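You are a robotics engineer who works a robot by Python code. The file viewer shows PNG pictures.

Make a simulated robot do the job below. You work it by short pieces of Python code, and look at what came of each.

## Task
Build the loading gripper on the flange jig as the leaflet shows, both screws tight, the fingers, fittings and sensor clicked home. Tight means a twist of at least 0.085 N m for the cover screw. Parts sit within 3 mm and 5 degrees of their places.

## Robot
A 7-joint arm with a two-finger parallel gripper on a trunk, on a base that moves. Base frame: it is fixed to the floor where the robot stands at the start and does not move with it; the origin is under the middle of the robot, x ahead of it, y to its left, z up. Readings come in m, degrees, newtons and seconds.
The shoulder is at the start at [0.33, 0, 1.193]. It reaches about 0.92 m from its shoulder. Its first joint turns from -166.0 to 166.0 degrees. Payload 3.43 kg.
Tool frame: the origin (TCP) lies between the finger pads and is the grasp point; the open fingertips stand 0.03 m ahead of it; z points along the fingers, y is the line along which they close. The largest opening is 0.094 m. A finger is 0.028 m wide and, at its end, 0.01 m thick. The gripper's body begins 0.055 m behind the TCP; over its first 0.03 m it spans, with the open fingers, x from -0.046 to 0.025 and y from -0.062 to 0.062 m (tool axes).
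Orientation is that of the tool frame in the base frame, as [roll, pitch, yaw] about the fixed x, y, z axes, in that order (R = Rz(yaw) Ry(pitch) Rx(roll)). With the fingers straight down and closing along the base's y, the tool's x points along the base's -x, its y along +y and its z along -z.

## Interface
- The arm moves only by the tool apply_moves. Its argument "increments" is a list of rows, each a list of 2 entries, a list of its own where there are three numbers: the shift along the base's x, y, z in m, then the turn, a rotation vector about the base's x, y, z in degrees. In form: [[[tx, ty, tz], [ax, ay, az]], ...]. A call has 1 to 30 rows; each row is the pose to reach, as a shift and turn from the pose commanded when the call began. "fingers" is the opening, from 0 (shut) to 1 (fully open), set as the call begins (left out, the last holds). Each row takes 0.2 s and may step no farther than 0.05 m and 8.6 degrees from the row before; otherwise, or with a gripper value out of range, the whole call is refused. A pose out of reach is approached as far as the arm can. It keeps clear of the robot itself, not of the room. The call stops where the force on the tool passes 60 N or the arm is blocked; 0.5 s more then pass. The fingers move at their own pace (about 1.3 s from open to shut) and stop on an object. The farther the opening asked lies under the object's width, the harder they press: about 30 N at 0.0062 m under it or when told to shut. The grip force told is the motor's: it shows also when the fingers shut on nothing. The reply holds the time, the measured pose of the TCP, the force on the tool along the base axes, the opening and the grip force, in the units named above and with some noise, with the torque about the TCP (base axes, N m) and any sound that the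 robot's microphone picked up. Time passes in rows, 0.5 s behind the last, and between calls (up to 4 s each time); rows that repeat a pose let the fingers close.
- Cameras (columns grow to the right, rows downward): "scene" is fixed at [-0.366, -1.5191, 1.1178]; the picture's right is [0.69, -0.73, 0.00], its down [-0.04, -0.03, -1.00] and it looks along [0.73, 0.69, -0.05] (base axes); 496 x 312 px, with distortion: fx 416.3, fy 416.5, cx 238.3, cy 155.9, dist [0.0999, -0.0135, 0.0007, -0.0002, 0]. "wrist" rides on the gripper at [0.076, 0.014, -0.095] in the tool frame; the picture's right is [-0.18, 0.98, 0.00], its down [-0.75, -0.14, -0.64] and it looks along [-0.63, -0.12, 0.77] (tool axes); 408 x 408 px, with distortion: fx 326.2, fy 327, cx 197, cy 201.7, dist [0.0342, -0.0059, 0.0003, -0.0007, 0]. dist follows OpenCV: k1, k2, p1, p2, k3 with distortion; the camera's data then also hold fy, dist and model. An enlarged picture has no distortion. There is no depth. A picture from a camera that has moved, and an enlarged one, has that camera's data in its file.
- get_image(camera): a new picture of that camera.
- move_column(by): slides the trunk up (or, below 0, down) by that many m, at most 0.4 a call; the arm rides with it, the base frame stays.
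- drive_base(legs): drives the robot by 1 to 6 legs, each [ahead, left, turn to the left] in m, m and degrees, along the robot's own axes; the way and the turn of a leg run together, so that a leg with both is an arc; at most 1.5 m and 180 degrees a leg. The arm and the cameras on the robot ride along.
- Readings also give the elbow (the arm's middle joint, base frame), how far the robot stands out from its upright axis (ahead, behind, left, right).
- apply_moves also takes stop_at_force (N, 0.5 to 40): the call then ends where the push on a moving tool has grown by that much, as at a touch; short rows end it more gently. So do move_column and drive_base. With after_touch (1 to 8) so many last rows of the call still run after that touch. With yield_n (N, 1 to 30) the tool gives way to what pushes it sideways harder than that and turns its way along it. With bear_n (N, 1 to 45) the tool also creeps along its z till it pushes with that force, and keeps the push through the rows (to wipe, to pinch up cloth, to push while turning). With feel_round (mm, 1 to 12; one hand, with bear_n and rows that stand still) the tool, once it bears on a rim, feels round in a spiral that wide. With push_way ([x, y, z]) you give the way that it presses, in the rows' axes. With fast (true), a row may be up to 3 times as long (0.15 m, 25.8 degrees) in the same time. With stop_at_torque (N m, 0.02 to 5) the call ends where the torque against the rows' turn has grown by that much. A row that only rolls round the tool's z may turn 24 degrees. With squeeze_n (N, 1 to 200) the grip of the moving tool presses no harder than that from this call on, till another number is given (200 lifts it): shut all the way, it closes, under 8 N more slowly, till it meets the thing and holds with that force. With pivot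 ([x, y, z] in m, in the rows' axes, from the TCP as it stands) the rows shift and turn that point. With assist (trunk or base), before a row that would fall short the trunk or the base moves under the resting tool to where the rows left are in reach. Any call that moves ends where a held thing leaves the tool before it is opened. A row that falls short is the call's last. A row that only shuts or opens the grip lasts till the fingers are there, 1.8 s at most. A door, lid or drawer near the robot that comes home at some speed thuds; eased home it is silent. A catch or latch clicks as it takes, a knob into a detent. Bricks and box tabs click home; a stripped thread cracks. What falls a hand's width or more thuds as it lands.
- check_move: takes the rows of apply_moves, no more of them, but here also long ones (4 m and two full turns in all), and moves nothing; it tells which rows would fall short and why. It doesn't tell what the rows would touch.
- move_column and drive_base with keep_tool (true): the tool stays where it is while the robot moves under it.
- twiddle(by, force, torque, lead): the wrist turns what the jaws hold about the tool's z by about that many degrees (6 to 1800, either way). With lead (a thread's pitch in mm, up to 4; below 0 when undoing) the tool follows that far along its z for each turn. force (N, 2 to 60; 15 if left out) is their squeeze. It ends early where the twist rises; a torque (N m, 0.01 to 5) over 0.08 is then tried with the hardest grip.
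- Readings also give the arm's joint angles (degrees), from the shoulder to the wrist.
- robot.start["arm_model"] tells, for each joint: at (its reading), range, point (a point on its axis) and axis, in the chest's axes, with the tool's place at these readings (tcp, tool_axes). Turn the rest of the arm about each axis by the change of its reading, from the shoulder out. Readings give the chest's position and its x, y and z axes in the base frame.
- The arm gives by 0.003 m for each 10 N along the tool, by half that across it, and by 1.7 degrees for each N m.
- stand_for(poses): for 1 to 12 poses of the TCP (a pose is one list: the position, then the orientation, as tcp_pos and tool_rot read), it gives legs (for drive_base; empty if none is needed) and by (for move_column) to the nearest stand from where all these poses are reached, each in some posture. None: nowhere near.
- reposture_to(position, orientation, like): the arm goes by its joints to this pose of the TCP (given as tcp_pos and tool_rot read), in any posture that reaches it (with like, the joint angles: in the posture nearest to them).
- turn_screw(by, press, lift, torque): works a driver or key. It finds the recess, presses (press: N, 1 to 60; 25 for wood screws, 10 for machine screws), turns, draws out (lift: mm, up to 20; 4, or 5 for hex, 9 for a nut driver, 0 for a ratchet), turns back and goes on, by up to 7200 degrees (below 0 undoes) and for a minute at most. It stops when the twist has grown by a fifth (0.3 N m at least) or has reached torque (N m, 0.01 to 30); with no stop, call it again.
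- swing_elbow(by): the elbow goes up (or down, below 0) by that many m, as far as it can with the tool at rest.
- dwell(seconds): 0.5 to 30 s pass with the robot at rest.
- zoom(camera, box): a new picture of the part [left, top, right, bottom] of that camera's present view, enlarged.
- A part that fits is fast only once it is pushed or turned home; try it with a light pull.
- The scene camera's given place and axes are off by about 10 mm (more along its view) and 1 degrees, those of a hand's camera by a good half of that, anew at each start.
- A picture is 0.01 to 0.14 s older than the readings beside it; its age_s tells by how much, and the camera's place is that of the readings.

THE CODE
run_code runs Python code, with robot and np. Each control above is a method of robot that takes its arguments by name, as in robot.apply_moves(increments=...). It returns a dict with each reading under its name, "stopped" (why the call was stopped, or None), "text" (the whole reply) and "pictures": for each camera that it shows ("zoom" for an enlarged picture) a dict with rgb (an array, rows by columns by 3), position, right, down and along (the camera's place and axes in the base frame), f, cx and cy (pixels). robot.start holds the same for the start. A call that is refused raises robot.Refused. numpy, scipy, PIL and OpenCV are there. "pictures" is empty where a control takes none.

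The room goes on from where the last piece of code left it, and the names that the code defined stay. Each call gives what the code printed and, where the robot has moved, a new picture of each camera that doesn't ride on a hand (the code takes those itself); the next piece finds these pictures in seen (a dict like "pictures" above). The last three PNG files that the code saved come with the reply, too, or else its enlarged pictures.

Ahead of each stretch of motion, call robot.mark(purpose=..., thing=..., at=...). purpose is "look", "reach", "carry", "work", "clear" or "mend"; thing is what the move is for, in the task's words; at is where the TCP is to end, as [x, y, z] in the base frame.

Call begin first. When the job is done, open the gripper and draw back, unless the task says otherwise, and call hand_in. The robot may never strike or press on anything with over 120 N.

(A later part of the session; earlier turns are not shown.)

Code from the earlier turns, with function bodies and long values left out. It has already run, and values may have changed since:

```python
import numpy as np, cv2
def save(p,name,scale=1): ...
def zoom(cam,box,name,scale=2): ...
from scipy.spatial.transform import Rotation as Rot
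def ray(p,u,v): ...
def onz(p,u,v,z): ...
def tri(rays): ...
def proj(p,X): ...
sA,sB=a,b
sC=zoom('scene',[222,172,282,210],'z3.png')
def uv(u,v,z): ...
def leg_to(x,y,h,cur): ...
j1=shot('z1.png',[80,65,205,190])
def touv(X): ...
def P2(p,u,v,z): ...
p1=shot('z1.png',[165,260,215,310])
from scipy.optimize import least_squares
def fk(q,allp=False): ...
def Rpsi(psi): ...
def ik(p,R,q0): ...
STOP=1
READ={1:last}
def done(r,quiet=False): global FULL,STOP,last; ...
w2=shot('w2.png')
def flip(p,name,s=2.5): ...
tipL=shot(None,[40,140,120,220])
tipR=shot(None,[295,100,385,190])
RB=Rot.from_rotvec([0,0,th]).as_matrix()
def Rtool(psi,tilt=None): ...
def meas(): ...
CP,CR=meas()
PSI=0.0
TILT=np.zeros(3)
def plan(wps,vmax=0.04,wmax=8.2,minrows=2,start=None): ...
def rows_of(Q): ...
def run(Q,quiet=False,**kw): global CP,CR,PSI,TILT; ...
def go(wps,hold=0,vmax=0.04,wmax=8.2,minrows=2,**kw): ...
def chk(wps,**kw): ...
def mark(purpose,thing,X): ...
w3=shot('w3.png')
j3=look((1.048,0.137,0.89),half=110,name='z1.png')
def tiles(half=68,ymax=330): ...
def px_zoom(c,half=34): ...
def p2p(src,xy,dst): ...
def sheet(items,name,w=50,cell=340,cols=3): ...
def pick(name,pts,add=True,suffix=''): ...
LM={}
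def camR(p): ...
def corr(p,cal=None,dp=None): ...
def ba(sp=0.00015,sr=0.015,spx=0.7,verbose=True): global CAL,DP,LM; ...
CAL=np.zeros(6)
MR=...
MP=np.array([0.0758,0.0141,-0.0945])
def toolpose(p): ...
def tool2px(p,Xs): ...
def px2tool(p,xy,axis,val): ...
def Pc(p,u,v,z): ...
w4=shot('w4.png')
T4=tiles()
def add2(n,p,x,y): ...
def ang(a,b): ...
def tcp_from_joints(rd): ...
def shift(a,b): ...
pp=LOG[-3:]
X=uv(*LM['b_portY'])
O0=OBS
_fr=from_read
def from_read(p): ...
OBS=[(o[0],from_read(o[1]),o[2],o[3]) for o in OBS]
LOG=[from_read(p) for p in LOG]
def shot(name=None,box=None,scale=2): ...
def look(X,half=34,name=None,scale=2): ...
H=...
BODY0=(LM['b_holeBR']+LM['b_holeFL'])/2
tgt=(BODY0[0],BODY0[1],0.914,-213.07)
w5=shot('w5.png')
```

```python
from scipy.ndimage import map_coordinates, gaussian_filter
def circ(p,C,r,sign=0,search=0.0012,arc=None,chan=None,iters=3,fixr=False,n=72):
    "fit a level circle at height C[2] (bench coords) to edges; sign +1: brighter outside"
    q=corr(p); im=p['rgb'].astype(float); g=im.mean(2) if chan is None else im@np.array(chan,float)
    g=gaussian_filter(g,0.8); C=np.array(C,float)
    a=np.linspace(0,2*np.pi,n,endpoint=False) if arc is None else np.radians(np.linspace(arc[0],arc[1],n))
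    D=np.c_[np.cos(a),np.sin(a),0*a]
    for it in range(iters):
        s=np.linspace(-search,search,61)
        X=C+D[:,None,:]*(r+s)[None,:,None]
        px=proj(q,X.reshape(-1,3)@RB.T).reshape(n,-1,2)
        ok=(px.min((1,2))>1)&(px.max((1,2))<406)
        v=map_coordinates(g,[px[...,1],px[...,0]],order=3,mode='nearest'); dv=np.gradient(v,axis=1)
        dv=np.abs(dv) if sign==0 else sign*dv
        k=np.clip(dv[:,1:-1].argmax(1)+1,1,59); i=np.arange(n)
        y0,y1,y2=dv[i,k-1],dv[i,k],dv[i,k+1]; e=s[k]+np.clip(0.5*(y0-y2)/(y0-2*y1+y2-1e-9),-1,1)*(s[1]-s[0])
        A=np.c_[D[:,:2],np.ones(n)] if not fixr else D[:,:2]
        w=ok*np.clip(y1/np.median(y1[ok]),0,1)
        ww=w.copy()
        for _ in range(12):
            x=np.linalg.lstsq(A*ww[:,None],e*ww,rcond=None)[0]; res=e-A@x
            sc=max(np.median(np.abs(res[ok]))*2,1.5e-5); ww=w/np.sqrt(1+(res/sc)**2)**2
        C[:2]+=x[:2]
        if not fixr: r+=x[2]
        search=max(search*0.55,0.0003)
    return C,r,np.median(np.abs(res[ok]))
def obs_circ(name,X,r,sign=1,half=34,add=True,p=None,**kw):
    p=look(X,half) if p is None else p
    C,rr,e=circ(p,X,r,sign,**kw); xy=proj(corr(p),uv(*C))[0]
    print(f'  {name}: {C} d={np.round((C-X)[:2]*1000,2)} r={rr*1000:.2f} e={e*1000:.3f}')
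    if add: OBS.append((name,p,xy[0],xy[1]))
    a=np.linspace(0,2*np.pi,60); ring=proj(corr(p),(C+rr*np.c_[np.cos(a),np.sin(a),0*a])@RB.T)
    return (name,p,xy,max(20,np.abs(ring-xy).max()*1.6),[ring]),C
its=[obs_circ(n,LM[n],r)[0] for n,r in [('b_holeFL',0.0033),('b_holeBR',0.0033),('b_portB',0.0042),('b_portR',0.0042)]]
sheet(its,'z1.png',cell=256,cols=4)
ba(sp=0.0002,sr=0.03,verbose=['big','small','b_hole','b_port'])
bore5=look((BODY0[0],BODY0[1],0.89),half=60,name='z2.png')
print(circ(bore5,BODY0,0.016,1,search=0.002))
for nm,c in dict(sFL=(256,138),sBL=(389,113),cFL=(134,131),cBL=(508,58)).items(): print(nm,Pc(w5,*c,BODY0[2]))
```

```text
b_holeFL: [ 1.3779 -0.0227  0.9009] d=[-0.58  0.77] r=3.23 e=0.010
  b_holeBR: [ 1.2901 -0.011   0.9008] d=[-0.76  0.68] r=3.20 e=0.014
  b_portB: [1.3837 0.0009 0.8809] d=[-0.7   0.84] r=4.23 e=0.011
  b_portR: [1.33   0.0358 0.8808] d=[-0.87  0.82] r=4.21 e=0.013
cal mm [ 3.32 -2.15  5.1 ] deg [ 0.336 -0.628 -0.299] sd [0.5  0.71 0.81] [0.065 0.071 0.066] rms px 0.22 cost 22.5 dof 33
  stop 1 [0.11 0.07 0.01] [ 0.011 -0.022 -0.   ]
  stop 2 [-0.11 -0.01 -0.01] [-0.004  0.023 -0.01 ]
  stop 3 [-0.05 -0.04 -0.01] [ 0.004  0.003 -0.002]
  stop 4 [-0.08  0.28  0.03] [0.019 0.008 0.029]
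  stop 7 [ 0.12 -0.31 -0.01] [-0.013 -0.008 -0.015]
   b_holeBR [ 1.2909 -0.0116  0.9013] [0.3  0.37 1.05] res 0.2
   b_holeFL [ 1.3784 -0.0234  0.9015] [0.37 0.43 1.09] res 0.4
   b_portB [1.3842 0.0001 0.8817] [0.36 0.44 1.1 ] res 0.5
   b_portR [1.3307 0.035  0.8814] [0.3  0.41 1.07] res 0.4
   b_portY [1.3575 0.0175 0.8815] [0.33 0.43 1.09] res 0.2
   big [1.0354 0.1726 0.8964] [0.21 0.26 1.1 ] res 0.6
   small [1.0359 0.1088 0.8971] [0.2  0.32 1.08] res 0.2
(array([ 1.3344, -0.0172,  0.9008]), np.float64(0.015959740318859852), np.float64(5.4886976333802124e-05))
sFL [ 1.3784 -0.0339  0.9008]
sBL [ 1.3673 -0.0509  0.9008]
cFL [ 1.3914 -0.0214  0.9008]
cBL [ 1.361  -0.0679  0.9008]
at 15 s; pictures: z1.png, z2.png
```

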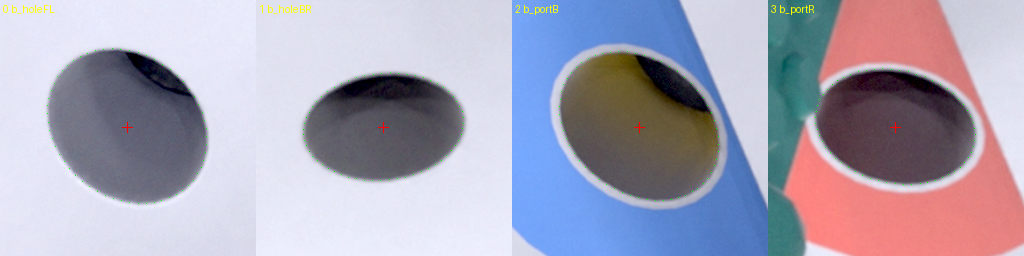

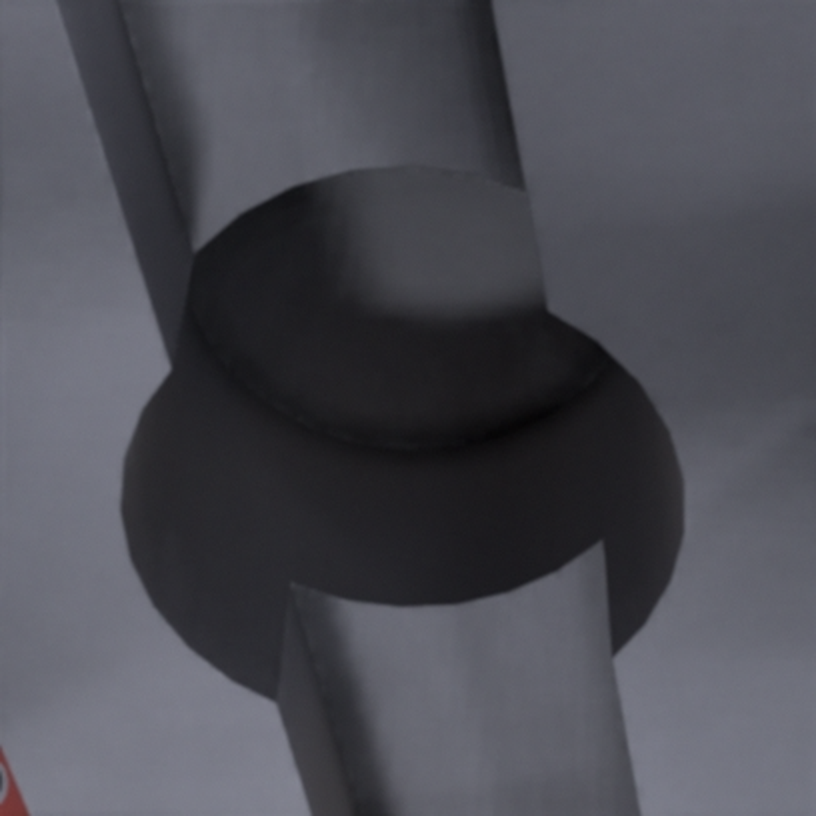

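```python
B7=np.array([1.3344,-0.0172,0.9012])
def depth_on_cyl(p,x,y,C,r,far):
    o,d=ray(corr(p),x/2-0.25,y/2-0.25); o=touv(o); d=touv(d)
    a=d[:2]@d[:2]; b=2*(o-C)[:2]@d[:2]; c=(o-C)[:2]@(o-C)[:2]-r*r
    t=(-b+(1 if far else -1)*np.sqrt(b*b-4*a*c))/(2*a); return (o+t*d)[2]-C[2]
print('slot floor',depth_on_cyl(bore5,410,165,B7,0.016,False),depth_on_cyl(bore5,420,605,B7,0.016,True),'bore floor',depth_on_cyl(bore5,410,448,B7,0.016,True))
def disc(st=None):
    st=STOP if st is None else st
    ps=[p for p in LOG if p['stop']==st and 'raw' in p]; p=ps[-1]
    Rt=p['raw'][1]@MR.T; t=np.array(p['raw'][0])-Rt@MP; rd=READ[st]
    Rr=Rot.from_euler('xyz',rd['tool_rot'],degrees=True).as_matrix()
    return np.round(touv(t-rd['tcp_pos'])*1000,1),np.round(touv(np.degrees(Rot.from_matrix(Rt@Rr.T).as_rotvec())),2)
print(disc())
def grip(f,**kw):
    return run([np.r_[CP,PSI,TILT]],fingers=f,**kw)
mark('reach','gripper body',CP)
grip(0.0)
w6=shot('w6.png'); print(disc())
its=[obs_circ(n,LM[n],r,add=False)[0] for n,r in [('b_holeFL',0.0033),('b_holeBR',0.0033),('b_portB',0.0042)]]
```

```text
slot floor -0.012558461595054249 -0.012576354756394403 bore floor -0.03055095007193631
(array([ 0.7, -1.4,  0.3]), array([-0.01,  0.05, -0.27]))
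[stop 8] t=16.0 uvz=[ 1.3352 -0.0184  0.9135] rot=[-180.0, 0.1, -54.1] psi=-212.8 F=[-0.5, 0.9, 0.2] T=[-0.18, -0.16, 0.04] gap=0.0558 grip=30.2
   q=[51.2, 90.8, -105.1, 65.1, -82.7, 76.8, 45.9] elbow=[ 1.0273 -0.1165  1.1902] stopped=None
   >> mean force: [-0.11, 0.48, 0.0]
   >> joints allow a turn about the tool's z of: [130.0, -210.0]
   meas-cmd mm [ 0.5 -0.9 -0.5] deg [0.05 0.08 0.27] rows 1
(array([-0.6, -0.5, -0.8]), array([-0.06,  0.09, -0.14]))
  b_holeFL: [ 1.3787 -0.024   0.9015] d=[ 0.33 -0.55] r=3.24 e=0.009
  b_holeBR: [ 1.2906 -0.0124  0.9013] d=[-0.24 -0.83] r=3.21 e=0.014
  b_portB: [ 1.3844 -0.0003  0.8817] d=[ 0.28 -0.4 ] r=4.23 e=0.009
at 16 s; pictures: scene, w6.png
```

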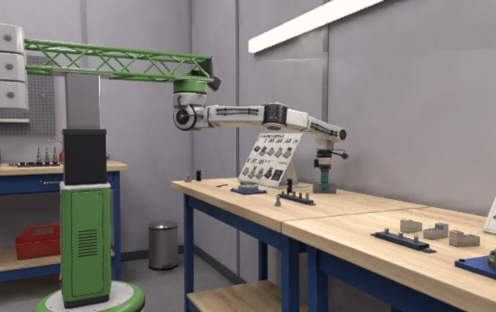

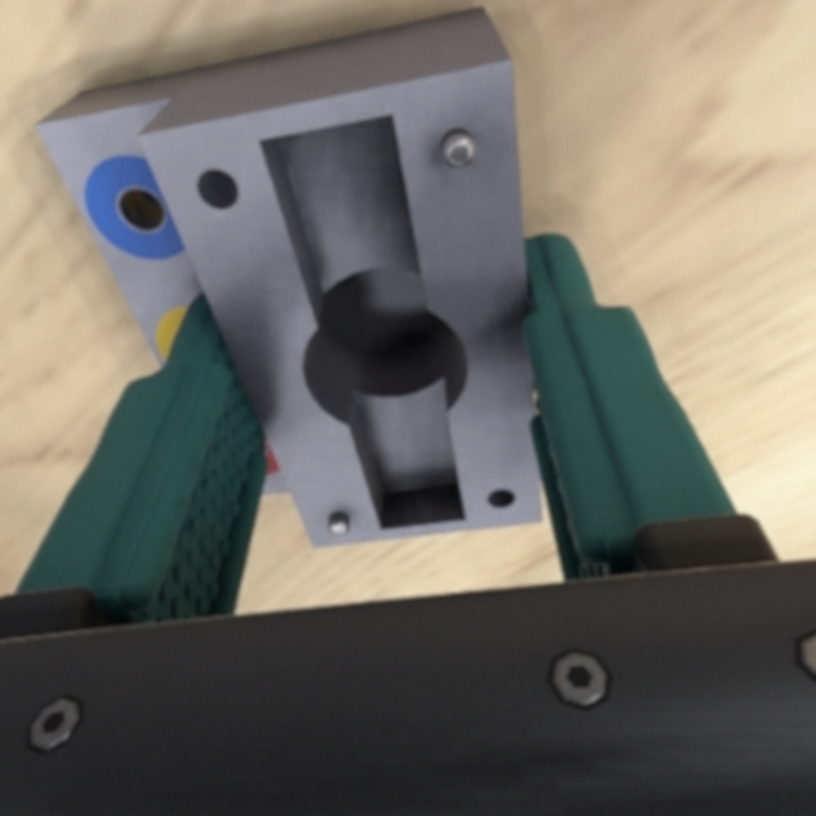

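```python
def rawp(p):
    q=dict(p); q['position']=p['raw'][0]; q['right'],q['down'],q['along']=p['raw'][1].T; return q
def ortho(p,C,half,res,dp=None):
    n=int(2*half/res); s=(np.arange(n)-(n-1)/2)*res
    X=np.stack([C[0]-s[:,None]+0*s[None,:],C[1]-s[None,:]+0*s[:,None],np.full((n,n),C[2])],-1)   # up=+u, left=+v
    px=proj(corr(p,dp=dp),X.reshape(-1,3)@RB.T).reshape(n,n,2).astype(np.float32)
    return cv2.remap(p['rgb'],px[...,0],px[...,1],cv2.INTER_CUBIC)
def oshift(a,b,C,half,res=0.0003):
    A,B=[cv2.cvtColor(ortho(p,C,half,res,np.zeros(6)),cv2.COLOR_RGB2GRAY).astype(np.float32) for p in (a,b)]
    A,B=[x-gaussian_filter(x,8) for x in (A,B)]
    cc,w=cv2.findTransformECC(A,B,np.eye(2,3,dtype=np.float32),cv2.MOTION_TRANSLATION,(3,100,1e-6),None,3)
    return np.round([-w[1,2]*res*1000,-w[0,2]*res*1000],2),round(cc,2)
for px in [(700,110),(380,570),(730,250)]:
    C=Pc(w5,*px,0.861); h=0.015
    print(C,'read',oshift(w5,w6,C,h),'raw',oshift(rawp(w5),rawp(w6),C,h))
for st in (7,8): print(touv(tcp_from_joints(READ[st])),READ[st]['chest position'],READ[st]['robot x, y, heading'])
```

```text
[ 1.3165 -0.0885  0.861 ] read (array([ 0.79, -1.14], dtype=float32), 0.85) raw (array([ 0.08, -0.32], dtype=float32), 0.97)
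[1.251  0.0661 0.861 ] read (array([ 0.43, -0.31], dtype=float32), 0.97) raw (array([ 0.12, -1.13], dtype=float32), 0.96)
[ 1.2833 -0.0792  0.861 ] read (array([-0.1, -0.2], dtype=float32), 0.73) raw (array([0.12, 0.4 ], dtype=float32), 0.42)
[ 1.3342 -0.0181  0.9142] [0.7697, -0.1398, 1.1942] [0.4585, -0.0204, -21.6]
[ 1.3349 -0.0182  0.9135] [0.7697, -0.1398, 1.1941] [0.4585, -0.0204, -21.6]
at 16 s; pictures: none, as the robot has not moved
```

```python
RAW={}
for o in O0: RAW[o[1]['stop']]=(np.array(o[1]['position']),camR(o[1]))
for p in LOG:
    if 'raw' in p: RAW[p['stop']]=(np.array(p['raw'][0]),p['raw'][1])
def setpose(p):
    st=p['stop']
    if st not in RAW: return p
    rd=READ[st]; Rt=Rot.from_euler('xyz',rd['tool_rot'],degrees=True).as_matrix()
    P1=np.array(rd['tcp_pos']); R2=RAW[st][1]@MR.T; P2_=RAW[st][0]-R2@MP
    Rm=Rot.from_matrix([Rt,R2]).mean().as_matrix()
    p['position']=(P1+P2_)/2+Rm@MP; p['right'],p['down'],p['along']=(Rm@MR).T; p['fromread']=True
    return p
for p in LOG+[o[1] for o in OBS]+[globals()[nm] for nm in ['w1','j1','b1','p1','f1','r1','c1','k1','w2','c2','f2','w3','j3','w4','b4','f4','tipL','tipR']]: setpose(p)
def shot(name=None,box=None,scale=2):
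    r=robot.get_image(camera='wrist') if box is None else robot.zoom(camera='wrist',box=[float(x) for x in box])
    p=r['pictures']['wrist' if box is None else 'zoom']
    p['stop']=STOP; p['id']=len(LOG); p['raw']=(p['position'],camR(p)); RAW[STOP]=(np.array(p['position']),camR(p)); setpose(p); LOG.append(p)
    if name: save(p,name,scale)
    return p
def fullnow():
    if STOP not in RAW: shot()
    full=dict(w4); full['stop']=STOP; return setpose(full)
def look(X,half=34,name=None,scale=2):
    c=proj(corr(fullnow()),uv(*X))[0]; c=np.clip(c,half,408-half)
    return shot(name,[c[0]-half,c[1]-half,c[0]+half,c[1]+half],scale)
# hand-fixed constraints: fingertip corners
def tool_ray(p,xy,cal):
    d=camR(p).T@ray(p,*xy)[1]
    return MP+MR@cal[:3], MR@Rot.from_rotvec(cal[3:]).as_matrix()@d
def hit(od,axis,val): o,d=od; return o+d*(val-o[axis])/d[axis]
TIPS=[(tipL,(181,52)),(tipL,(304,310)),(tipR,(65,50)),(tipR,(57,312))]
def tipres(cal,X):
    P=np.array([hit(tool_ray(p,xy,cal),2,0.03) for p,xy in TIPS])
    return [P[:,0].mean()/0.0003,P[:,1].mean()/0.00015,((P[2:,1].mean()-P[:2,1].mean())/2-0.0475)/0.0005,(P[:2,0].mean()-P[2:,0].mean())/0.0004]
def geo(cal,X):
    n=np.linalg.norm
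    return [(n(X['b_holeFL']-X['b_holeBR'])-0.08857)/0.00015,(n(X['b_portB']-X['b_portR'])-0.064)/0.00015,(n(X['big']-X['small'])-0.064)/0.00015,
      (X['b_holeFL']-X['b_holeBR'])[2]/0.0001,(X['b_portB']-X['b_portR'])[2]/0.0001,(X['b_holeFL']-X['b_portB'])[2]/0.0001-200,(X['bBL']-X['bFR'])[2]/0.0001,(X['bFL']-X['bBR'])[2]/0.0001,
      (X['b_holeBR'][2]-0.04-X['fB_b-'][2])/0.0005]
EXTRA=[tipres,geo]
ba(sp=0.0005,sr=0.07)
print(np.round(tipres(CAL,None),2))
JC=(LM['big']+LM['small'])/2
for p in (j1,j3):
    for z in (0.887,0.889,0.891): print(p['stop'],z,circ(p,(JC[0],JC[1],z),0.046,0,search=0.002,arc=(-60,60) if p is j1 else (-150,-30)))
```

```text
cal mm [ 3.22 -2.27  5.93] deg [ 0.381 -0.63  -0.337] sd [0.27 0.34 0.77] [0.084 0.071 0.091] rms px 0.19 cost 24.7 dof 33
  stop 1 [-0.02  0.27  0.24] [ 0.023 -0.028 -0.014]
  stop 2 [ 0.07 -0.16  0.06] [-0.052  0.004 -0.026]
  stop 3 [-0.02 -0.12 -0.11] [ 0.046 -0.012  0.046]
  stop 4 [ 0.15  0.18 -0.03] [0.015 0.024 0.032]
  stop 7 [-0.19 -0.16 -0.16] [-0.013 -0.006 -0.009]
   bBL [1.0834 0.2042 0.8722] [0.35 0.34 0.86] res 0.4
   bBR [1.0846 0.0783 0.8724] [0.31 0.48 0.83] res 0.4
   bFL [0.9855 0.2032 0.8724] [0.41 0.4  0.83] res 0.1
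   bFR [0.9868 0.0773 0.8722] [0.36 0.52 0.86] res 0.2
   b_cBR [ 1.277  -0.0136  0.9   ] [0.4  0.44 0.78] res 0.5
   b_cFR [1.3076 0.0331 0.9   ] [0.38 0.45 0.8 ] res 0.1
   b_holeBR [ 1.2903 -0.0116  0.9001] [0.4  0.45 0.8 ] res 0.2
   b_holeFL [ 1.3781 -0.0235  0.9001] [0.43 0.49 0.8 ] res 0.2
   b_lFR [1.3217 0.0548 0.8801] [0.38 0.45 0.81] res 0.2
   b_pinBL [ 1.3573 -0.0553  0.9039] [0.45 0.48 0.86] res 0.3
   b_pinFR [1.3111 0.0202 0.9042] [0.39 0.45 0.8 ] res 0.0
   b_portB [1.384  0.0001 0.8801] [0.43 0.49 0.81] res 0.2
   b_portR [1.3304 0.0351 0.8801] [0.39 0.46 0.81] res 0.2
   b_portY [1.3572 0.0175 0.8802] [0.41 0.48 0.84] res 0.0
   b_sBR [ 1.2903 -0.001   0.9003] [0.39 0.44 0.79] res 0.4
   b_sFR [1.3014 0.0162 0.9003] [0.39 0.45 0.79] res 0.7
   big [1.0348 0.1728 0.8964] [0.33 0.38 0.8 ] res 0.5
   cv_hBR [1.1571 0.3217 0.8762] [0.76 0.41 1.4 ] res 0.0
   cv_hFR [1.1193 0.3214 0.8763] [0.66 0.38 1.32] res 0.0
   fB_b- [1.1932 0.0292 0.8587] [0.35 0.41 0.8 ] res 0.3
   fB_f+ [1.1927 0.0597 0.8585] [0.33 0.39 0.81] res 0.3
   fB_f- [1.1777 0.0443 0.8586] [0.42 0.66 1.04] res 0.2
   small [1.0353 0.1089 0.8968] [0.32 0.42 0.8 ] res 0.5
[-0.16  0.1  -0.05 -1.36]
1 0.887 (array([1.0357, 0.1402, 0.887 ]), np.float64(0.04367717471890556), np.float64(2.812330792006268e-05))
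1 0.889 (array([1.0347, 0.1408, 0.889 ]), np.float64(0.04345377740433501), np.float64(3.179411178773009e-05))
1 0.891 (array([1.0269, 0.1357, 0.891 ]), np.float64(0.05189656107078039), np.float64(0.00016684558556603706))
3 0.887 (array([1.0349, 0.1413, 0.887 ]), np.float64(0.04486842703795948), np.float64(8.338243045279888e-05))
3 0.889 (array([1.0356, 0.1424, 0.889 ]), np.float64(0.04442163606996129), np.float64(8.16453798050223e-05))
3 0.891 (array([1.0341, 0.144 , 0.891 ]), np.float64(0.04616851156652642), np.float64(0.00010582897911888085))
at 16 s; pictures: none, as the robot has not moved
```

```python
JA=0.57
def tool_circ(p,C,r,sign=1,**kw):
    "circle normal to the tool's z, in tool coords (x,y,z)"
    F=np.diag([1,-1,-1.])       # tool -> a z-up frame
    q=dict(p); q['position']=RB@F@(MP+MR@CAL[:3]); R=RB@F@MR@Rot.from_rotvec(CAL[3:]).as_matrix(); q['right'],q['down'],q['along']=R.T; q['corrected']=True
    c,rr,e=circ(q,F@np.array(C),r,sign,**kw); return F@c,rr,e
def tproj(p,X):
    q=dict(p); q['position']=MP+MR@CAL[:3]; q['right'],q['down'],q['along']=(MR@Rot.from_rotvec(CAL[3:]).as_matrix()).T; return proj(q,X)
def tlook(X,half=34,name=None,scale=2):
    c=np.clip(tproj(w4,X)[0],half,408-half); return shot(name,[c[0]-half,c[1]-half,c[0]+half,c[1]+half],scale)
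def body_in_hand(zt=0.0132):
    out={}
    for n,C,r in [('holeFL',(0.04,-0.019,zt),0.0032),('holeBR',(-0.04,0.019,zt),0.0032),('portB',(0.032,-0.042,zt+0.02),0.0042)]:
        p=tlook(C); c,rr,e=tool_circ(p,C,r,search=0.002); out[n]=c; print('  ',n,np.round(c*1000,2),round(rr*1000,2),round(e*1000,3))
    d=out['holeFL']-out['holeBR']; print('  centre',np.round((out['holeFL']+out['holeBR'])*500,2),'len',round(np.linalg.norm(d)*1000,2),'yaw',round(np.degrees(np.arctan2(d[1],d[0]))+25.408,2))
    return out
bh=body_in_hand()
hov=(JC[0],JC[1],0.962,-90+JA)
wp=[(1.328,-0.016,0.985,-210),(1.19,0.065,1.015,-150),(1.05,0.134,0.99,-94),hov]
chk(wp,vmax=0.035)
```

```text
holeFL [ 39.03 -19.32  13.2 ] 3.26 0.009
   holeBR [-41.12  18.94  13.2 ] 3.21 0.019
   portB [ 31.05 -42.43  33.2 ] 4.26 0.01
  centre [-1.05 -0.19 13.2 ] len 88.81 yaw -0.11
20 rows: every row is in reach
at 16 s; pictures: scene, 141_zoom.png, 142_zoom.png, 143_zoom.png
```

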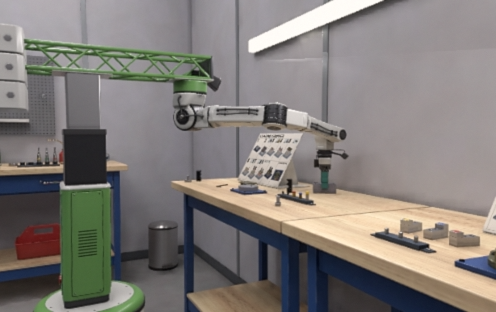

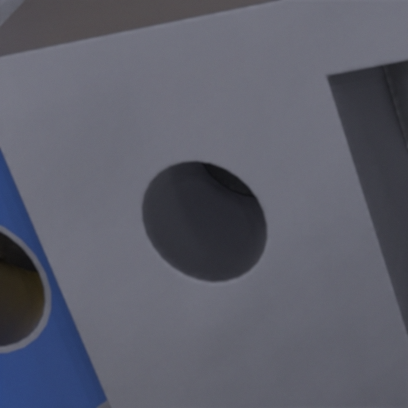

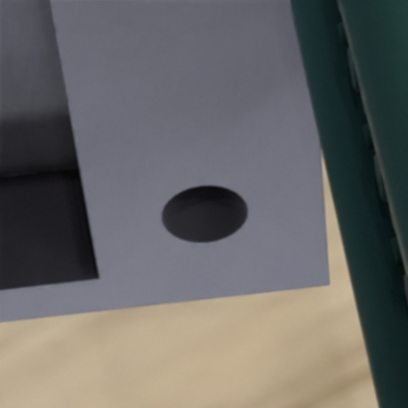

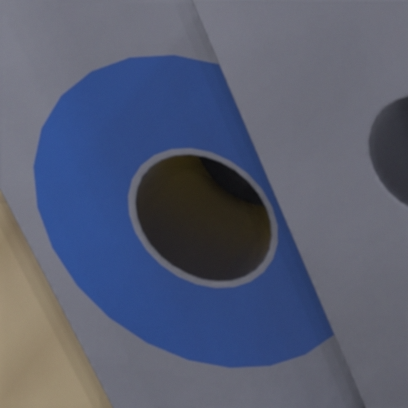

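```python
hov=(JC[0],JC[1]+0.0009,0.960,-90+JA); wp[-1]=hov
mark('carry','gripper body',(JC[0],JC[1],0.941))
go(wp,vmax=0.035,hold=1)
w7=shot('w7.png'); print(disc())
bh=body_in_hand(0.0129)
for n in ('bFL','bBL','bFR','bBR'): print(n,proj(corr(w7),uv(*LM[n]))*2)
```

```text
[stop 9] t=20.5 uvz=[1.0339 0.1416 0.9602] rot=[180.0, 0.1, 69.0] psi=-89.7 F=[0.0, 0.2, -6.5] T=[-0.03, -0.04, -0.03] gap=0.0558 grip=30.2
   q=[65.9, 95.3, -98.2, 136.9, -92.4, 80.7, -19.6] elbow=[ 0.9524 -0.1734  1.2193] stopped=None
   >> joints allow a turn about the tool's z of: [190.0, -150.0]
   meas-cmd mm [-1.1 -0.1  0.2] deg [-0.1  -0.   -0.27] rows 21
(array([-0.1, -1. , -0.6]), array([-0.04, -0.08,  0.11]))
   holeFL [ 39.11 -19.22  12.9 ] 3.22 0.007
   holeBR [-40.81  18.93  12.9 ] 3.2 0.016
   portB [ 31.16 -42.3   32.9 ] 4.22 0.012
  centre [-0.85 -0.14 12.9 ] len 88.56 yaw -0.11
bFL [[130.9301 -16.9879]]
bBL [[ 569.865  -123.0334]]
bFR [[292.3105 403.6775]]
bBR [[576.1114 362.8023]]
at 20 s; pictures: scene, w7.png
```

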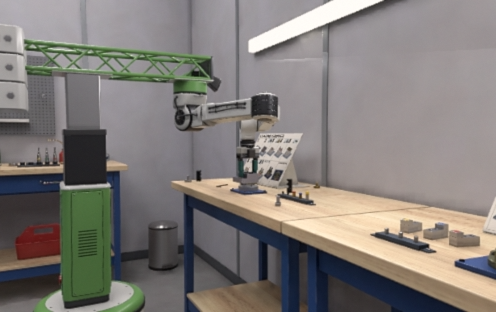

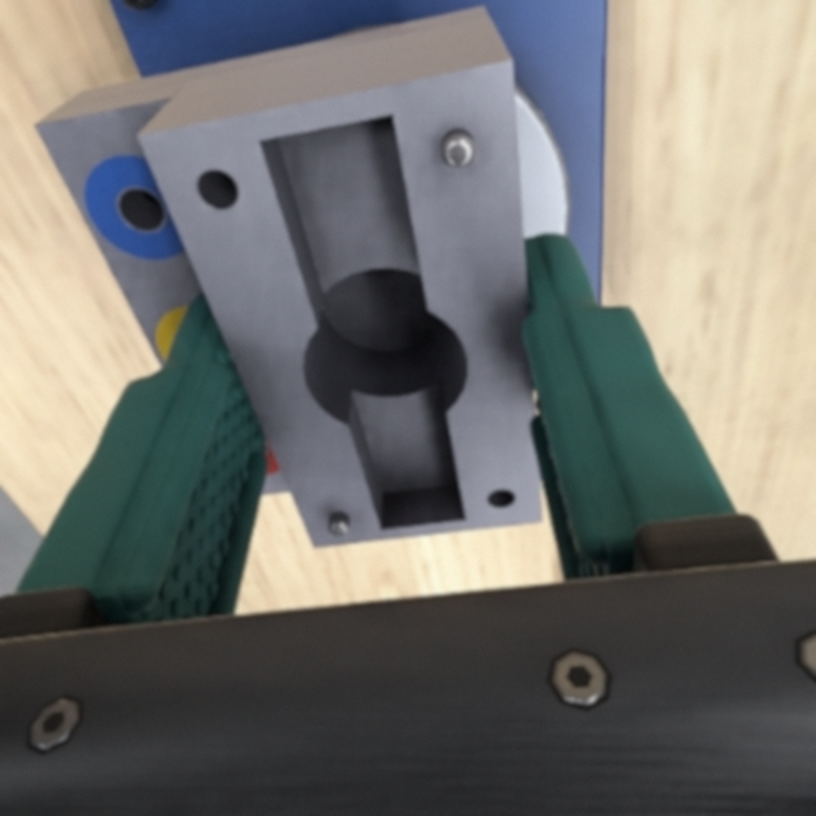

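```python
def edge(p,A,B,sign=0,search=0.0015,n=40,chan=None,iters=2):
    "offset (m) of an edge from the level segment A-B, to the left of A->B; returns offsets at A and B"
    q=corr(p); im=p['rgb'].astype(float); g=im.mean(2) if chan is None else im@np.array(chan,float)
    g=gaussian_filter(g,0.8); A=np.array(A,float);B=np.array(B,float); d=(B-A)/np.linalg.norm(B-A); nv=np.array([-d[1],d[0],0]); nv/=np.linalg.norm(nv)
    t=np.linspace(0,1,n); off=np.zeros(2)
    for it in range(iters):
        s=np.linspace(-search,search,61); o=off[0]*(1-t)+off[1]*t
        X=(A+t[:,None]*(B-A))[:,None,:]+nv*(o[:,None]+s[None,:])[...,None]
        px=proj(q,X.reshape(-1,3)@RB.T).reshape(n,-1,2); ok=(px.min((1,2))>1)&(px.max((1,2))<406)
        v=map_coordinates(g,[px[...,1],px[...,0]],order=3,mode='nearest'); dv=np.gradient(v,axis=1); dv=np.abs(dv) if sign==0 else sign*dv
        k=dv[:,1:-1].argmax(1)+1; i=np.arange(n); y0,y1,y2=dv[i,k-1],dv[i,k],dv[i,k+1]
        e=s[k]+np.clip(0.5*(y0-y2)/(y0-2*y1+y2-1e-9),-1,1)*(s[1]-s[0])
        M=np.c_[1-t,t]; w=ok*1.0; ww=w.copy()
        for _ in range(12):
            x=np.linalg.lstsq(M*ww[:,None],e*ww,rcond=None)[0]; res=e-M@x; sc=max(np.median(np.abs(res[ok]))*2,1.5e-5); ww=w/(1+(res/sc)**2)
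        off+=x; search*=0.4
    return A+nv*off[0],B+nv*off[1],np.median(np.abs(res[ok]))
RJ=Rot.from_euler('z',JA,degrees=True).as_matrix()
def J(du,dv,z): return np.r_[JC[:2],0]+RJ@np.array([du,dv,0])+[0,0,z]
def toJ(X): return np.round(np.r_[(RJ.T@(np.array(X)-np.r_[JC[:2],0]))[:2],X[2]]*1000,2)
eB=shot('z1.png',[245,0,365,120]); eF=shot('z2.png',[40,0,108,68]); eN=shot('z3.png',[155,0,223,68])
BL=[-1,0,1]
print('back',[toJ(x) for x in edge(eB,J(0.058,0.005,0.868),J(0.058,0.04,0.868),1,0.003,chan=BL)[:2]])
print('front',[toJ(x) for x in edge(eF,J(-0.058,0.042,0.868),J(-0.058,0.055,0.868),-1,0.003,chan=BL)[:2]])
print('stop3 front',[toJ(x) for x in edge(w3,J(-0.058,0.01,0.868),J(-0.058,0.06,0.868),-1,0.003,chan=BL)[:2]])
print('stop1 back',[toJ(x) for x in edge(j1,J(0.058,0.04,0.868),J(0.058,0.065,0.868),1,0.003,chan=BL)[:2]])
for p in (j1,j3):
    c,r,e=circ(p,J(0,0,0.888),0.044,-1,search=0.002); print(p['stop'],toJ(c),r,e)
c,r,e=circ(eB,J(0,0,0.888),r,-1,search=0.002,arc=(5,42),fixr=True); print(toJ(c),r,e)
c,r,e=circ(eF,J(-0.049,0.063,0.872),0.005,1,search=0.0015,arc=(200,330),fixr=True,chan=BL); print(toJ(c),r,e)
```

```text
back [array([ 57.96,   5.  , 868.  ]), array([ 57.99,  40.  , 868.  ])]
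front [array([-57.07,  42.  , 868.  ]), array([-57.07,  55.  , 868.  ])]
stop3 front [array([-57.56,  10.  , 868.  ]), array([-57.58,  60.  , 868.  ])]
stop1 back [array([ 57.37,  40.  , 868.  ]), array([ 57.48,  65.  , 868.  ])]
1 [ -0.24  -0.21 888.  ] 0.043909814906805164 0.00012978986422996182
3 [  0.14   0.31 888.  ] 0.04404575305806993 0.00010937896019295124
[ -0.14  -0.78 888.  ] 0.04404575305806993 2.8834217501707266e-05
[-48.43  62.32 872.  ] 0.005 1.1710540153345978e-05
at 20 s; pictures: z1.png, z2.png, z3.png
```

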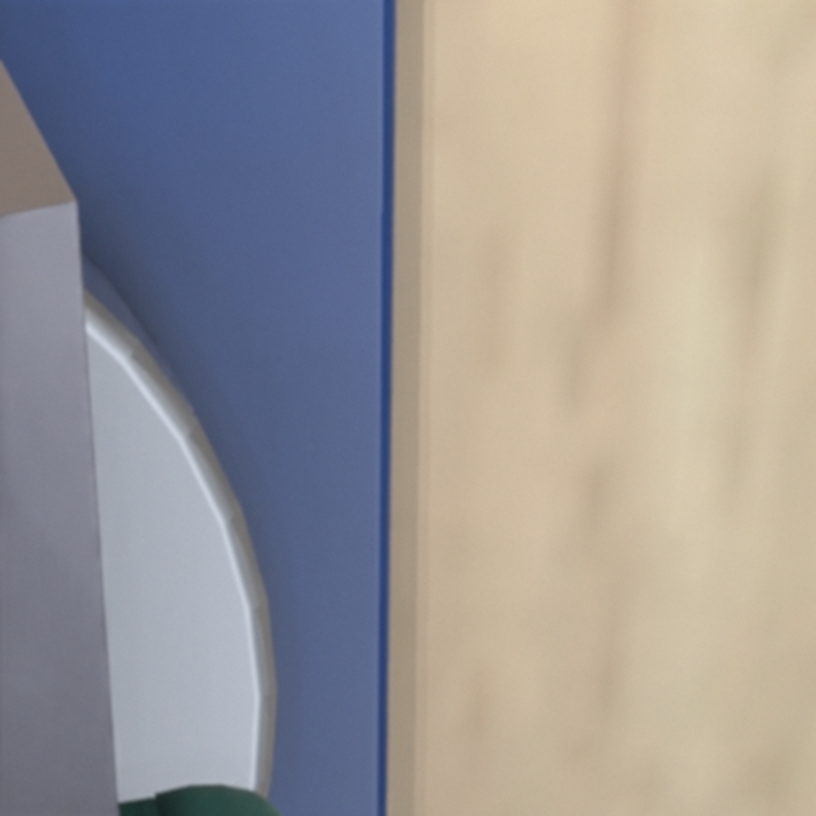

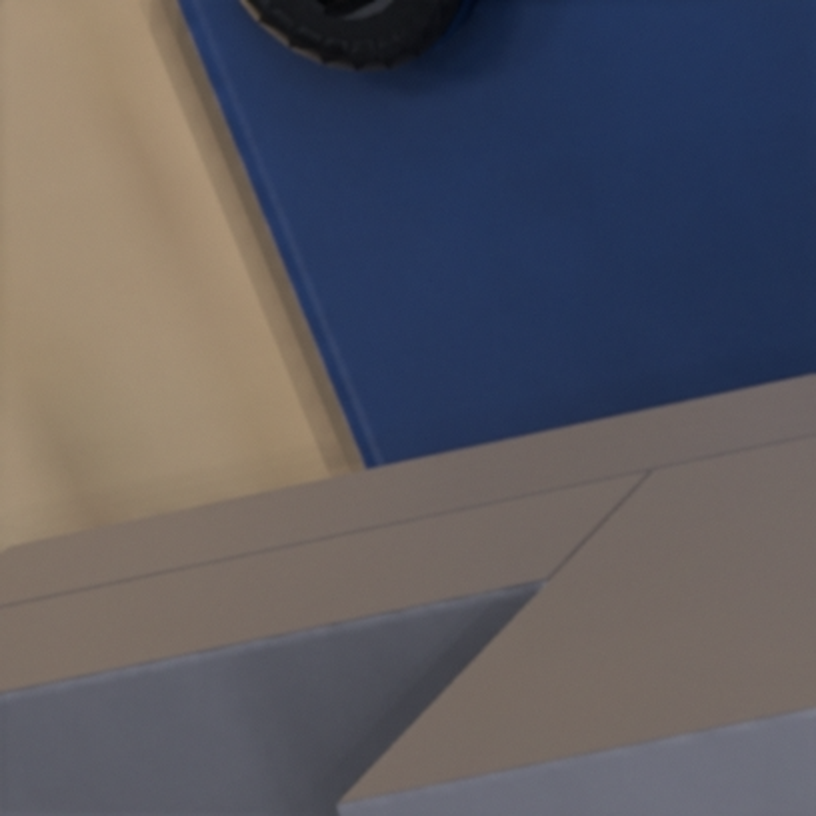

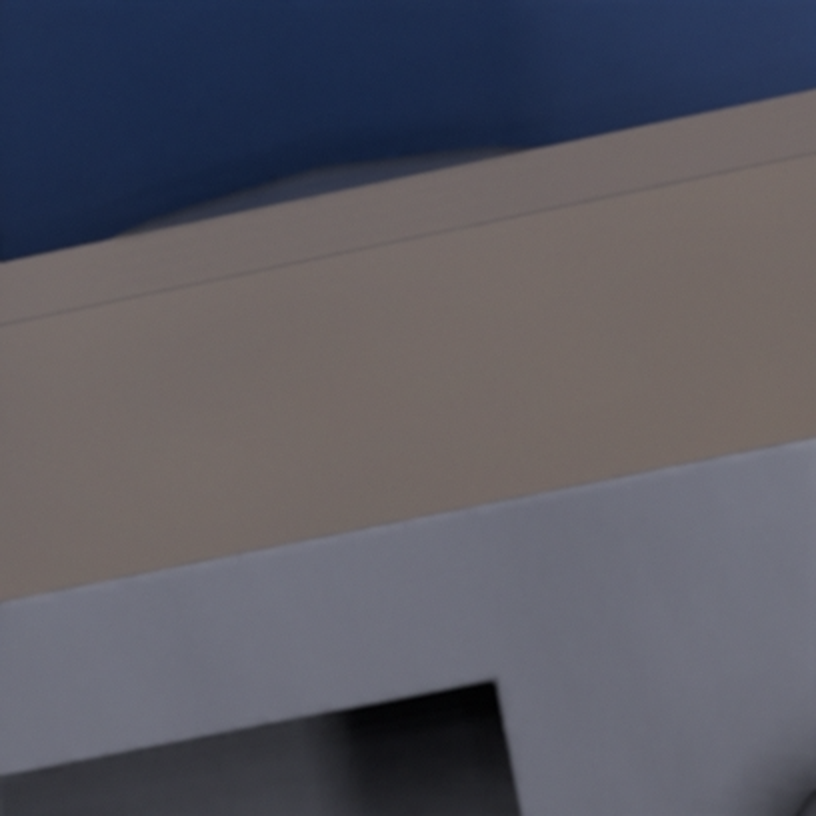

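```python
def picpose():
    t,Rt=toolpose(fullnow()); return touv(t),RB.T@Rt
t,Rt=picpose()
bc=t+Rt@np.array([-0.00085,-0.00014,0.0529]); ax=Rt@np.array([np.cos(np.radians(-0.11)),np.sin(np.radians(-0.11)),0])
yawerr=90+JA-np.degrees(np.arctan2(ax[1],ax[0]))
d=J(0.00045,-0.0007,0.888)-bc; print(bc,d*1000,yawerr,Rt[:,2])
tx,ty=CP[0]+d[0],CP[1]+d[1]
mark('carry','gripper body',(tx,ty,0.941))
Q=[[tx,ty,z,PSI+yawerr*0.7,0,0,0] for z in (0.956,0.952,0.949,0.946,0.943,0.940,0.938)]
r=run(Q,stop_at_force=8)
print(r['text'])
```

```text
[1.0337 0.1402 0.907 ] [  1.7564  -0.0122 -18.9833] 0.10617243754599315 [ 0.0007 -0.0021 -1.    ]
[stop 10] t=22.4 uvz=[1.0361 0.1416 0.9433] rot=[-180.0, 0.2, 69.3] psi=-89.4 F=[-1.1, 0.2, -5.1] T=[-0.02, -0.07, 0.0] gap=0.0558 grip=29.7
   q=[65.5, 93.9, -100.7, 136.1, -95.1, 79.9, -19.7] elbow=[ 0.9548 -0.1726  1.2086] stopped=stopped in row 7: the force on the tool changed by as much as was asked; the commanded pose now lies on the row's line, as far along as the tool got
   >> joints allow a turn about the tool's z of: [190.0, -150.0]
   >> stopped in row 7: the force on the tool changed by as much as was asked; the commanded pose now lies on the row's line, as far along as the tool got
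   meas-cmd mm [-0.7 -0.1  5.3] deg [-0.2  -0.   -0.04] rows 7
time_s: 22.4
tcp_pos: [1.0168, -0.2444, 0.9433]
tool_rot: [-180.0, 0.2, 69.3]
force: [-1.1, 0.2, -5.1]
ft_torque: [-0.02, -0.07, 0.0]
finger_gap: 0.0558
grip_force: 29.7
joint angles: [65.5, 93.9, -100.7, 136.1, -95.1, 79.9, -19.7]
elbow: [0.8269, -0.5076, 1.2086]
joints allow a turn about the tool's z of: [190.0, -150.0]
trunk travel left (down, up): [-0.387, 0.223]
robot x, y, heading: [0.4585, -0.0204, -21.6]
stands out: [0.706, 0.45, 0.341, 0.392]
chest position: [0.7695, -0.1404, 1.1916]
chest axes: [[0.9317, -0.3632, -0.0002], [0.3632, 0.9317, 0.0001], [0.0002, -0.0001, 1.0]]
stopped in row 7: the force on the tool changed by as much as was asked; the commanded pose now lies on the row's line, as far along as the tool got
at 22 s; pictures: scene
```

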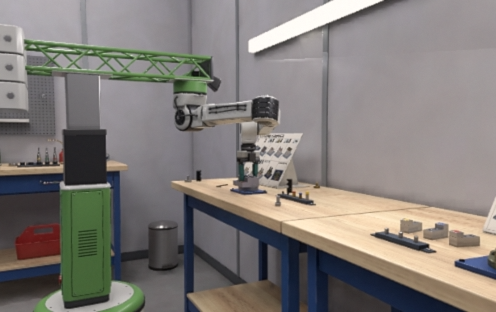

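```python
CP[2]=meas()[0][2]
def szoom(X,halfw=24,name='s.png',scale=2):
    c=proj(seen['scene'],uv(*X))[0]+SOFF
    return zoom('scene',[float(c[0]-halfw),float(c[1]-halfw*312/496),float(c[0]+halfw),float(c[1]+halfw*312/496)],name,scale)
SOFF=p2p(sC,(385/2,184/2),seen['scene'])-proj(seen['scene'],uv(*LM['big']))[0]; print(SOFF)
s=szoom((JC[0],JC[1],0.9),24,'s.png')
bh=body_in_hand(0.0129)
w8=shot('w8.png')
```

```text
[ 4.6549 -0.54  ]
   holeFL [ 39.09 -19.25  12.9 ] 3.22 0.007
   holeBR [-40.8   18.93  12.9 ] 3.19 0.016
   portB [ 31.15 -42.33  32.9 ] 4.23 0.012
  centre [-0.86 -0.16 12.9 ] len 88.54 yaw -0.13
at 22 s; pictures: s.png, w8.png
```

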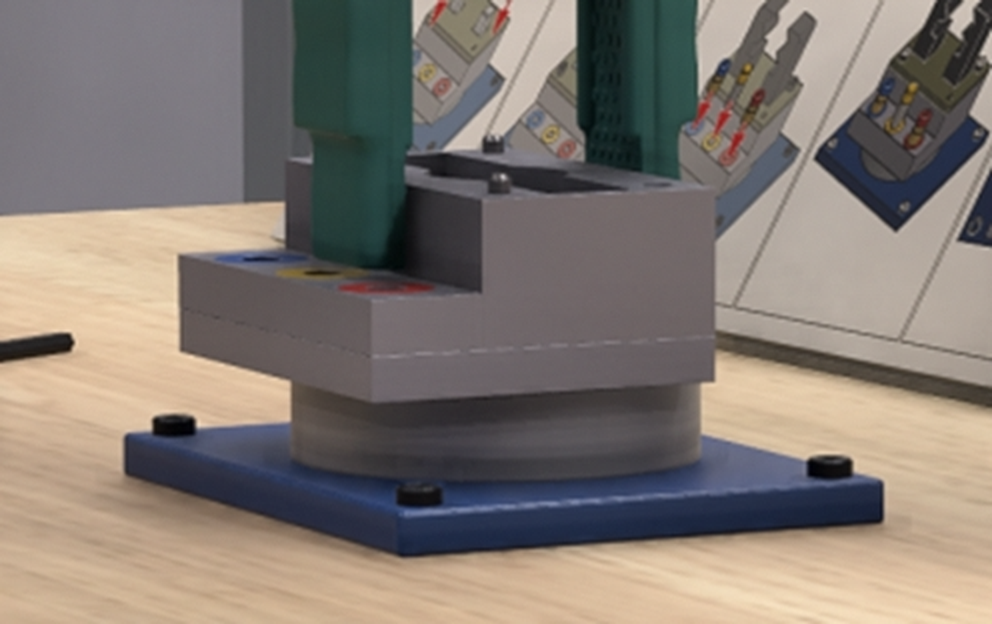

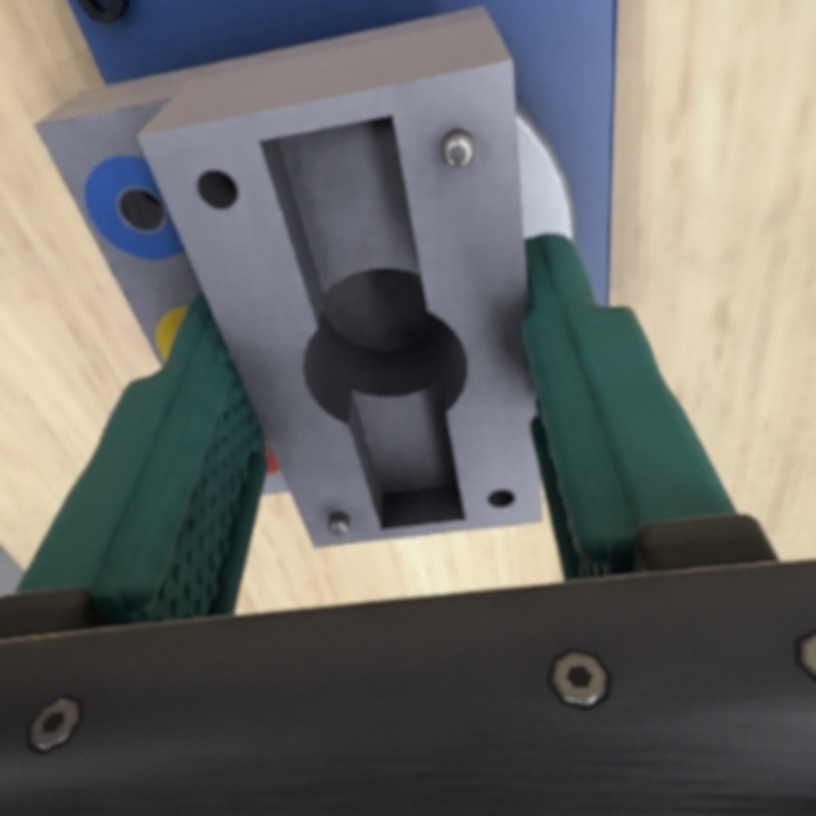

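```python
mark('work','gripper body',(CP[0],CP[1],0.941))
Q=[[CP[0],CP[1],CP[2]-dz,PSI,0,0,0] for dz in (0.002,0.0035,0.0045,0.0045,0.0045)]
r=run(Q)
print(picpose()[0])
```

```text
[stop 11] t=23.6 uvz=[1.0362 0.142  0.9433] rot=[-179.9, 0.0, 69.3] psi=-89.4 F=[-0.3, 0.6, 5.3] T=[0.07, 0.04, -0.06] gap=0.0558 grip=30.6
   q=[65.5, 93.8, -100.7, 136.1, -95.2, 79.8, -19.8] elbow=[ 0.9548 -0.1726  1.2086] stopped=None
   >> mean force: [-1.61, -0.4, 6.57]
   >> joints allow a turn about the tool's z of: [200.0, -150.0]
   meas-cmd mm [-0.6  0.2  4.5] deg [-0.    0.1  -0.04] rows 5
[1.0357 0.1421 0.9429]
at 24 s; pictures: scene
```

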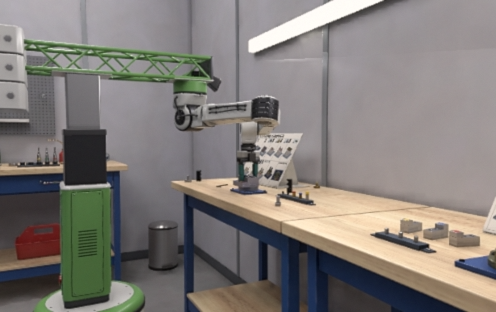

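```python
SOB=[('bFR',sC,(375,320)),('bFL',sC,(179,267)),('bBR',sC,(701,299)),('big',sC,(385,183)),('small',sC,(487,207)),
     ('b_pinBL',sA,(881,153)),('b_pinFR',sA,(622,137)),('b_cBR',sA,(595,168))]
def scorr(p,x=None):
    x=SCAL if x is None else x
    q=dict(p); R=camR(p); q['position']=np.array(p['position'])+x[:3]; q['right'],q['down'],q['along']=(R@Rot.from_rotvec(x[3:]).as_matrix()).T; q['corrected']=True; return q
def fres(x,obs): return np.concatenate([proj(scorr(p,x),uv(*LM[n]))[0]-(np.array(c)/2-0.25) for n,p,c in obs]+[x[:3]/0.02])
s_=least_squares(fres,np.zeros(6),args=(SOB[:5],),x_scale=1e-3); SCAL=s_.x; print(SCAL,fres(SCAL,SOB).round(1))
def zat(p,xy,X):
    "height of the ray where it passes the vertical through X"
    o,d=ray(scorr(p),xy[0]/2-0.25,xy[1]/2-0.25); o=touv(o);d=touv(d); t=((np.array(X[:2])-o[:2])@d[:2])/(d[:2]@d[:2]); Y=o+t*d
    return round(Y[2],4),round(float(np.cross(np.r_[d[:2],0]/np.linalg.norm(d[:2]),np.r_[X[:2],0]-np.r_[Y[:2],0])[2])*1000,2)
o=touv(scorr(sC)['position']); dv=(o-JC)*[1,1,0]; dv/=np.linalg.norm(dv)
print('flange top near/far',zat(sC,(436,244),JC+0.0435*dv),zat(sC,(436,206),JC-0.0435*dv),'flange foot',zat(sC,(436,313),JC+0.044*dv))
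print('plate corner top/bottom',zat(sC,(360,344),J(-0.0575,-0.072,0)),zat(sC,(360,376),J(-0.0575,-0.072,0)))
print('body FR ledge bottom/top',zat(s,(372,401),J(-0.054,-0.05,0)),zat(s,(372,299),J(-0.054,-0.05,0)))
print('body FL ledge bottom/top',zat(s,(181,352),J(-0.054,0.05,0)),zat(s,(179,254),J(-0.054,0.05,0)))
print('body BR bottom/top',zat(s,(715,381),J(0.028,-0.05,0)),zat(s,(713,185),J(0.028,-0.05,0)))
```

```text
[ 0.0056 -0.0037 -0.0053  0.0013 -0.0143  0.0009] [ 0.2  0.3  0.2 -0.3  0.   0.  -0.4  0.4  0.  -0.4 -0.8  2.  -0.8  1.2
 -1.  -0.   0.3 -0.2 -0.3]
flange top near/far (np.float64(0.8883), 0.31) (np.float64(0.8884), 0.33) flange foot (np.float64(0.8697), 0.3)
plate corner top/bottom (np.float64(0.8676), -0.13) (np.float64(0.8592), -0.14)
body FR ledge bottom/top (np.float64(0.8889), 0.2) (np.float64(0.9105), 0.22)
body FL ledge bottom/top (np.float64(0.8887), 0.99) (np.float64(0.9105), 0.6)
body BR bottom/top (np.float64(0.8888), 0.08) (np.float64(0.9312), -0.38)
at 24 s; pictures: none, as the robot has not moved
```

```python
def geo(cal,X):
    n=np.linalg.norm
    return [(n(X['b_holeFL']-X['b_holeBR'])-0.08857)/0.00015,(n(X['b_portB']-X['b_portR'])-0.064)/0.00015,(n(X['big']-X['small'])-0.064)/0.00015,
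      (X['b_holeFL']-X['b_holeBR'])[2]/0.0001,(X['b_portB']-X['b_portR'])[2]/0.0001,(X['b_holeFL']-X['b_portB'])[2]/0.0001-200,(X['bBL']-X['bFR'])[2]/0.0001,(X['bFL']-X['bBR'])[2]/0.0001,
      (X['b_holeBR'][2]-0.042-X['fB_b-'][2])/0.0005]
EXTRA=[tipres,geo]; ba(sp=0.0005,sr=0.07,verbose=['big','small','fB'])
ZT=0.8585; ZB=0.9305
h1=zoom('scene',[190,80,350,200],'z1.png')
h2=zoom('scene',[295,165,355,203],'z2.png')
print('piston tip',tri([ray(corr(p1),375/2,487/2),ray(scorr(sA),648/2,141/2)]))
X=tri([ray(corr(p1),375/2,487/2),ray(scorr(sA),648/2,141/2)])[0]; print(touv(X))
print('back edge',Pc(p1,0,632,ZT),Pc(p1,680,560,ZT),Pc(w2,170,517,ZT))
save(T4[4],'z3.png',2)
```

```text
cal mm [ 3.26 -2.23  5.73] deg [ 0.391 -0.637 -0.351] sd [0.27 0.34 0.77] [0.084 0.071 0.09 ] rms px 0.18 cost 17.9 dof 33
  stop 1 [-0.07  0.35  0.29] [ 0.019 -0.043 -0.019]
  stop 2 [ 0.12 -0.12  0.1 ] [-0.052 -0.007 -0.022]
  stop 3 [-0.06 -0.19 -0.12] [ 0.039 -0.012  0.043]
  stop 4 [ 0.14  0.18 -0.07] [-0.001  0.002  0.039]
  stop 7 [-0.13 -0.21 -0.19] [-0.021 -0.007 -0.008]
   big [1.0347 0.1728 0.8964] [0.33 0.38 0.8 ] res 0.4
   fB_b- [1.1933 0.0291 0.8585] [0.35 0.41 0.8 ] res 0.1
   fB_f+ [1.1929 0.0596 0.8585] [0.33 0.38 0.81] res 0.2
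   fB_f- [1.1778 0.0442 0.8585] [0.42 0.66 1.04] res 0.2
   small [1.0353 0.1089 0.8968] [0.32 0.42 0.8 ] res 0.5
piston tip (array([ 1.3509, -0.3869,  0.8878]), [0.0006, 0.0006])
[1.3991 0.1303 0.8878]
back edge [1.4632 0.0608 0.8585] [1.4626 0.1603 0.8585] [1.4636 0.0146 0.8585]
at 24 s; pictures: z1.png, z2.png, z3.png
```

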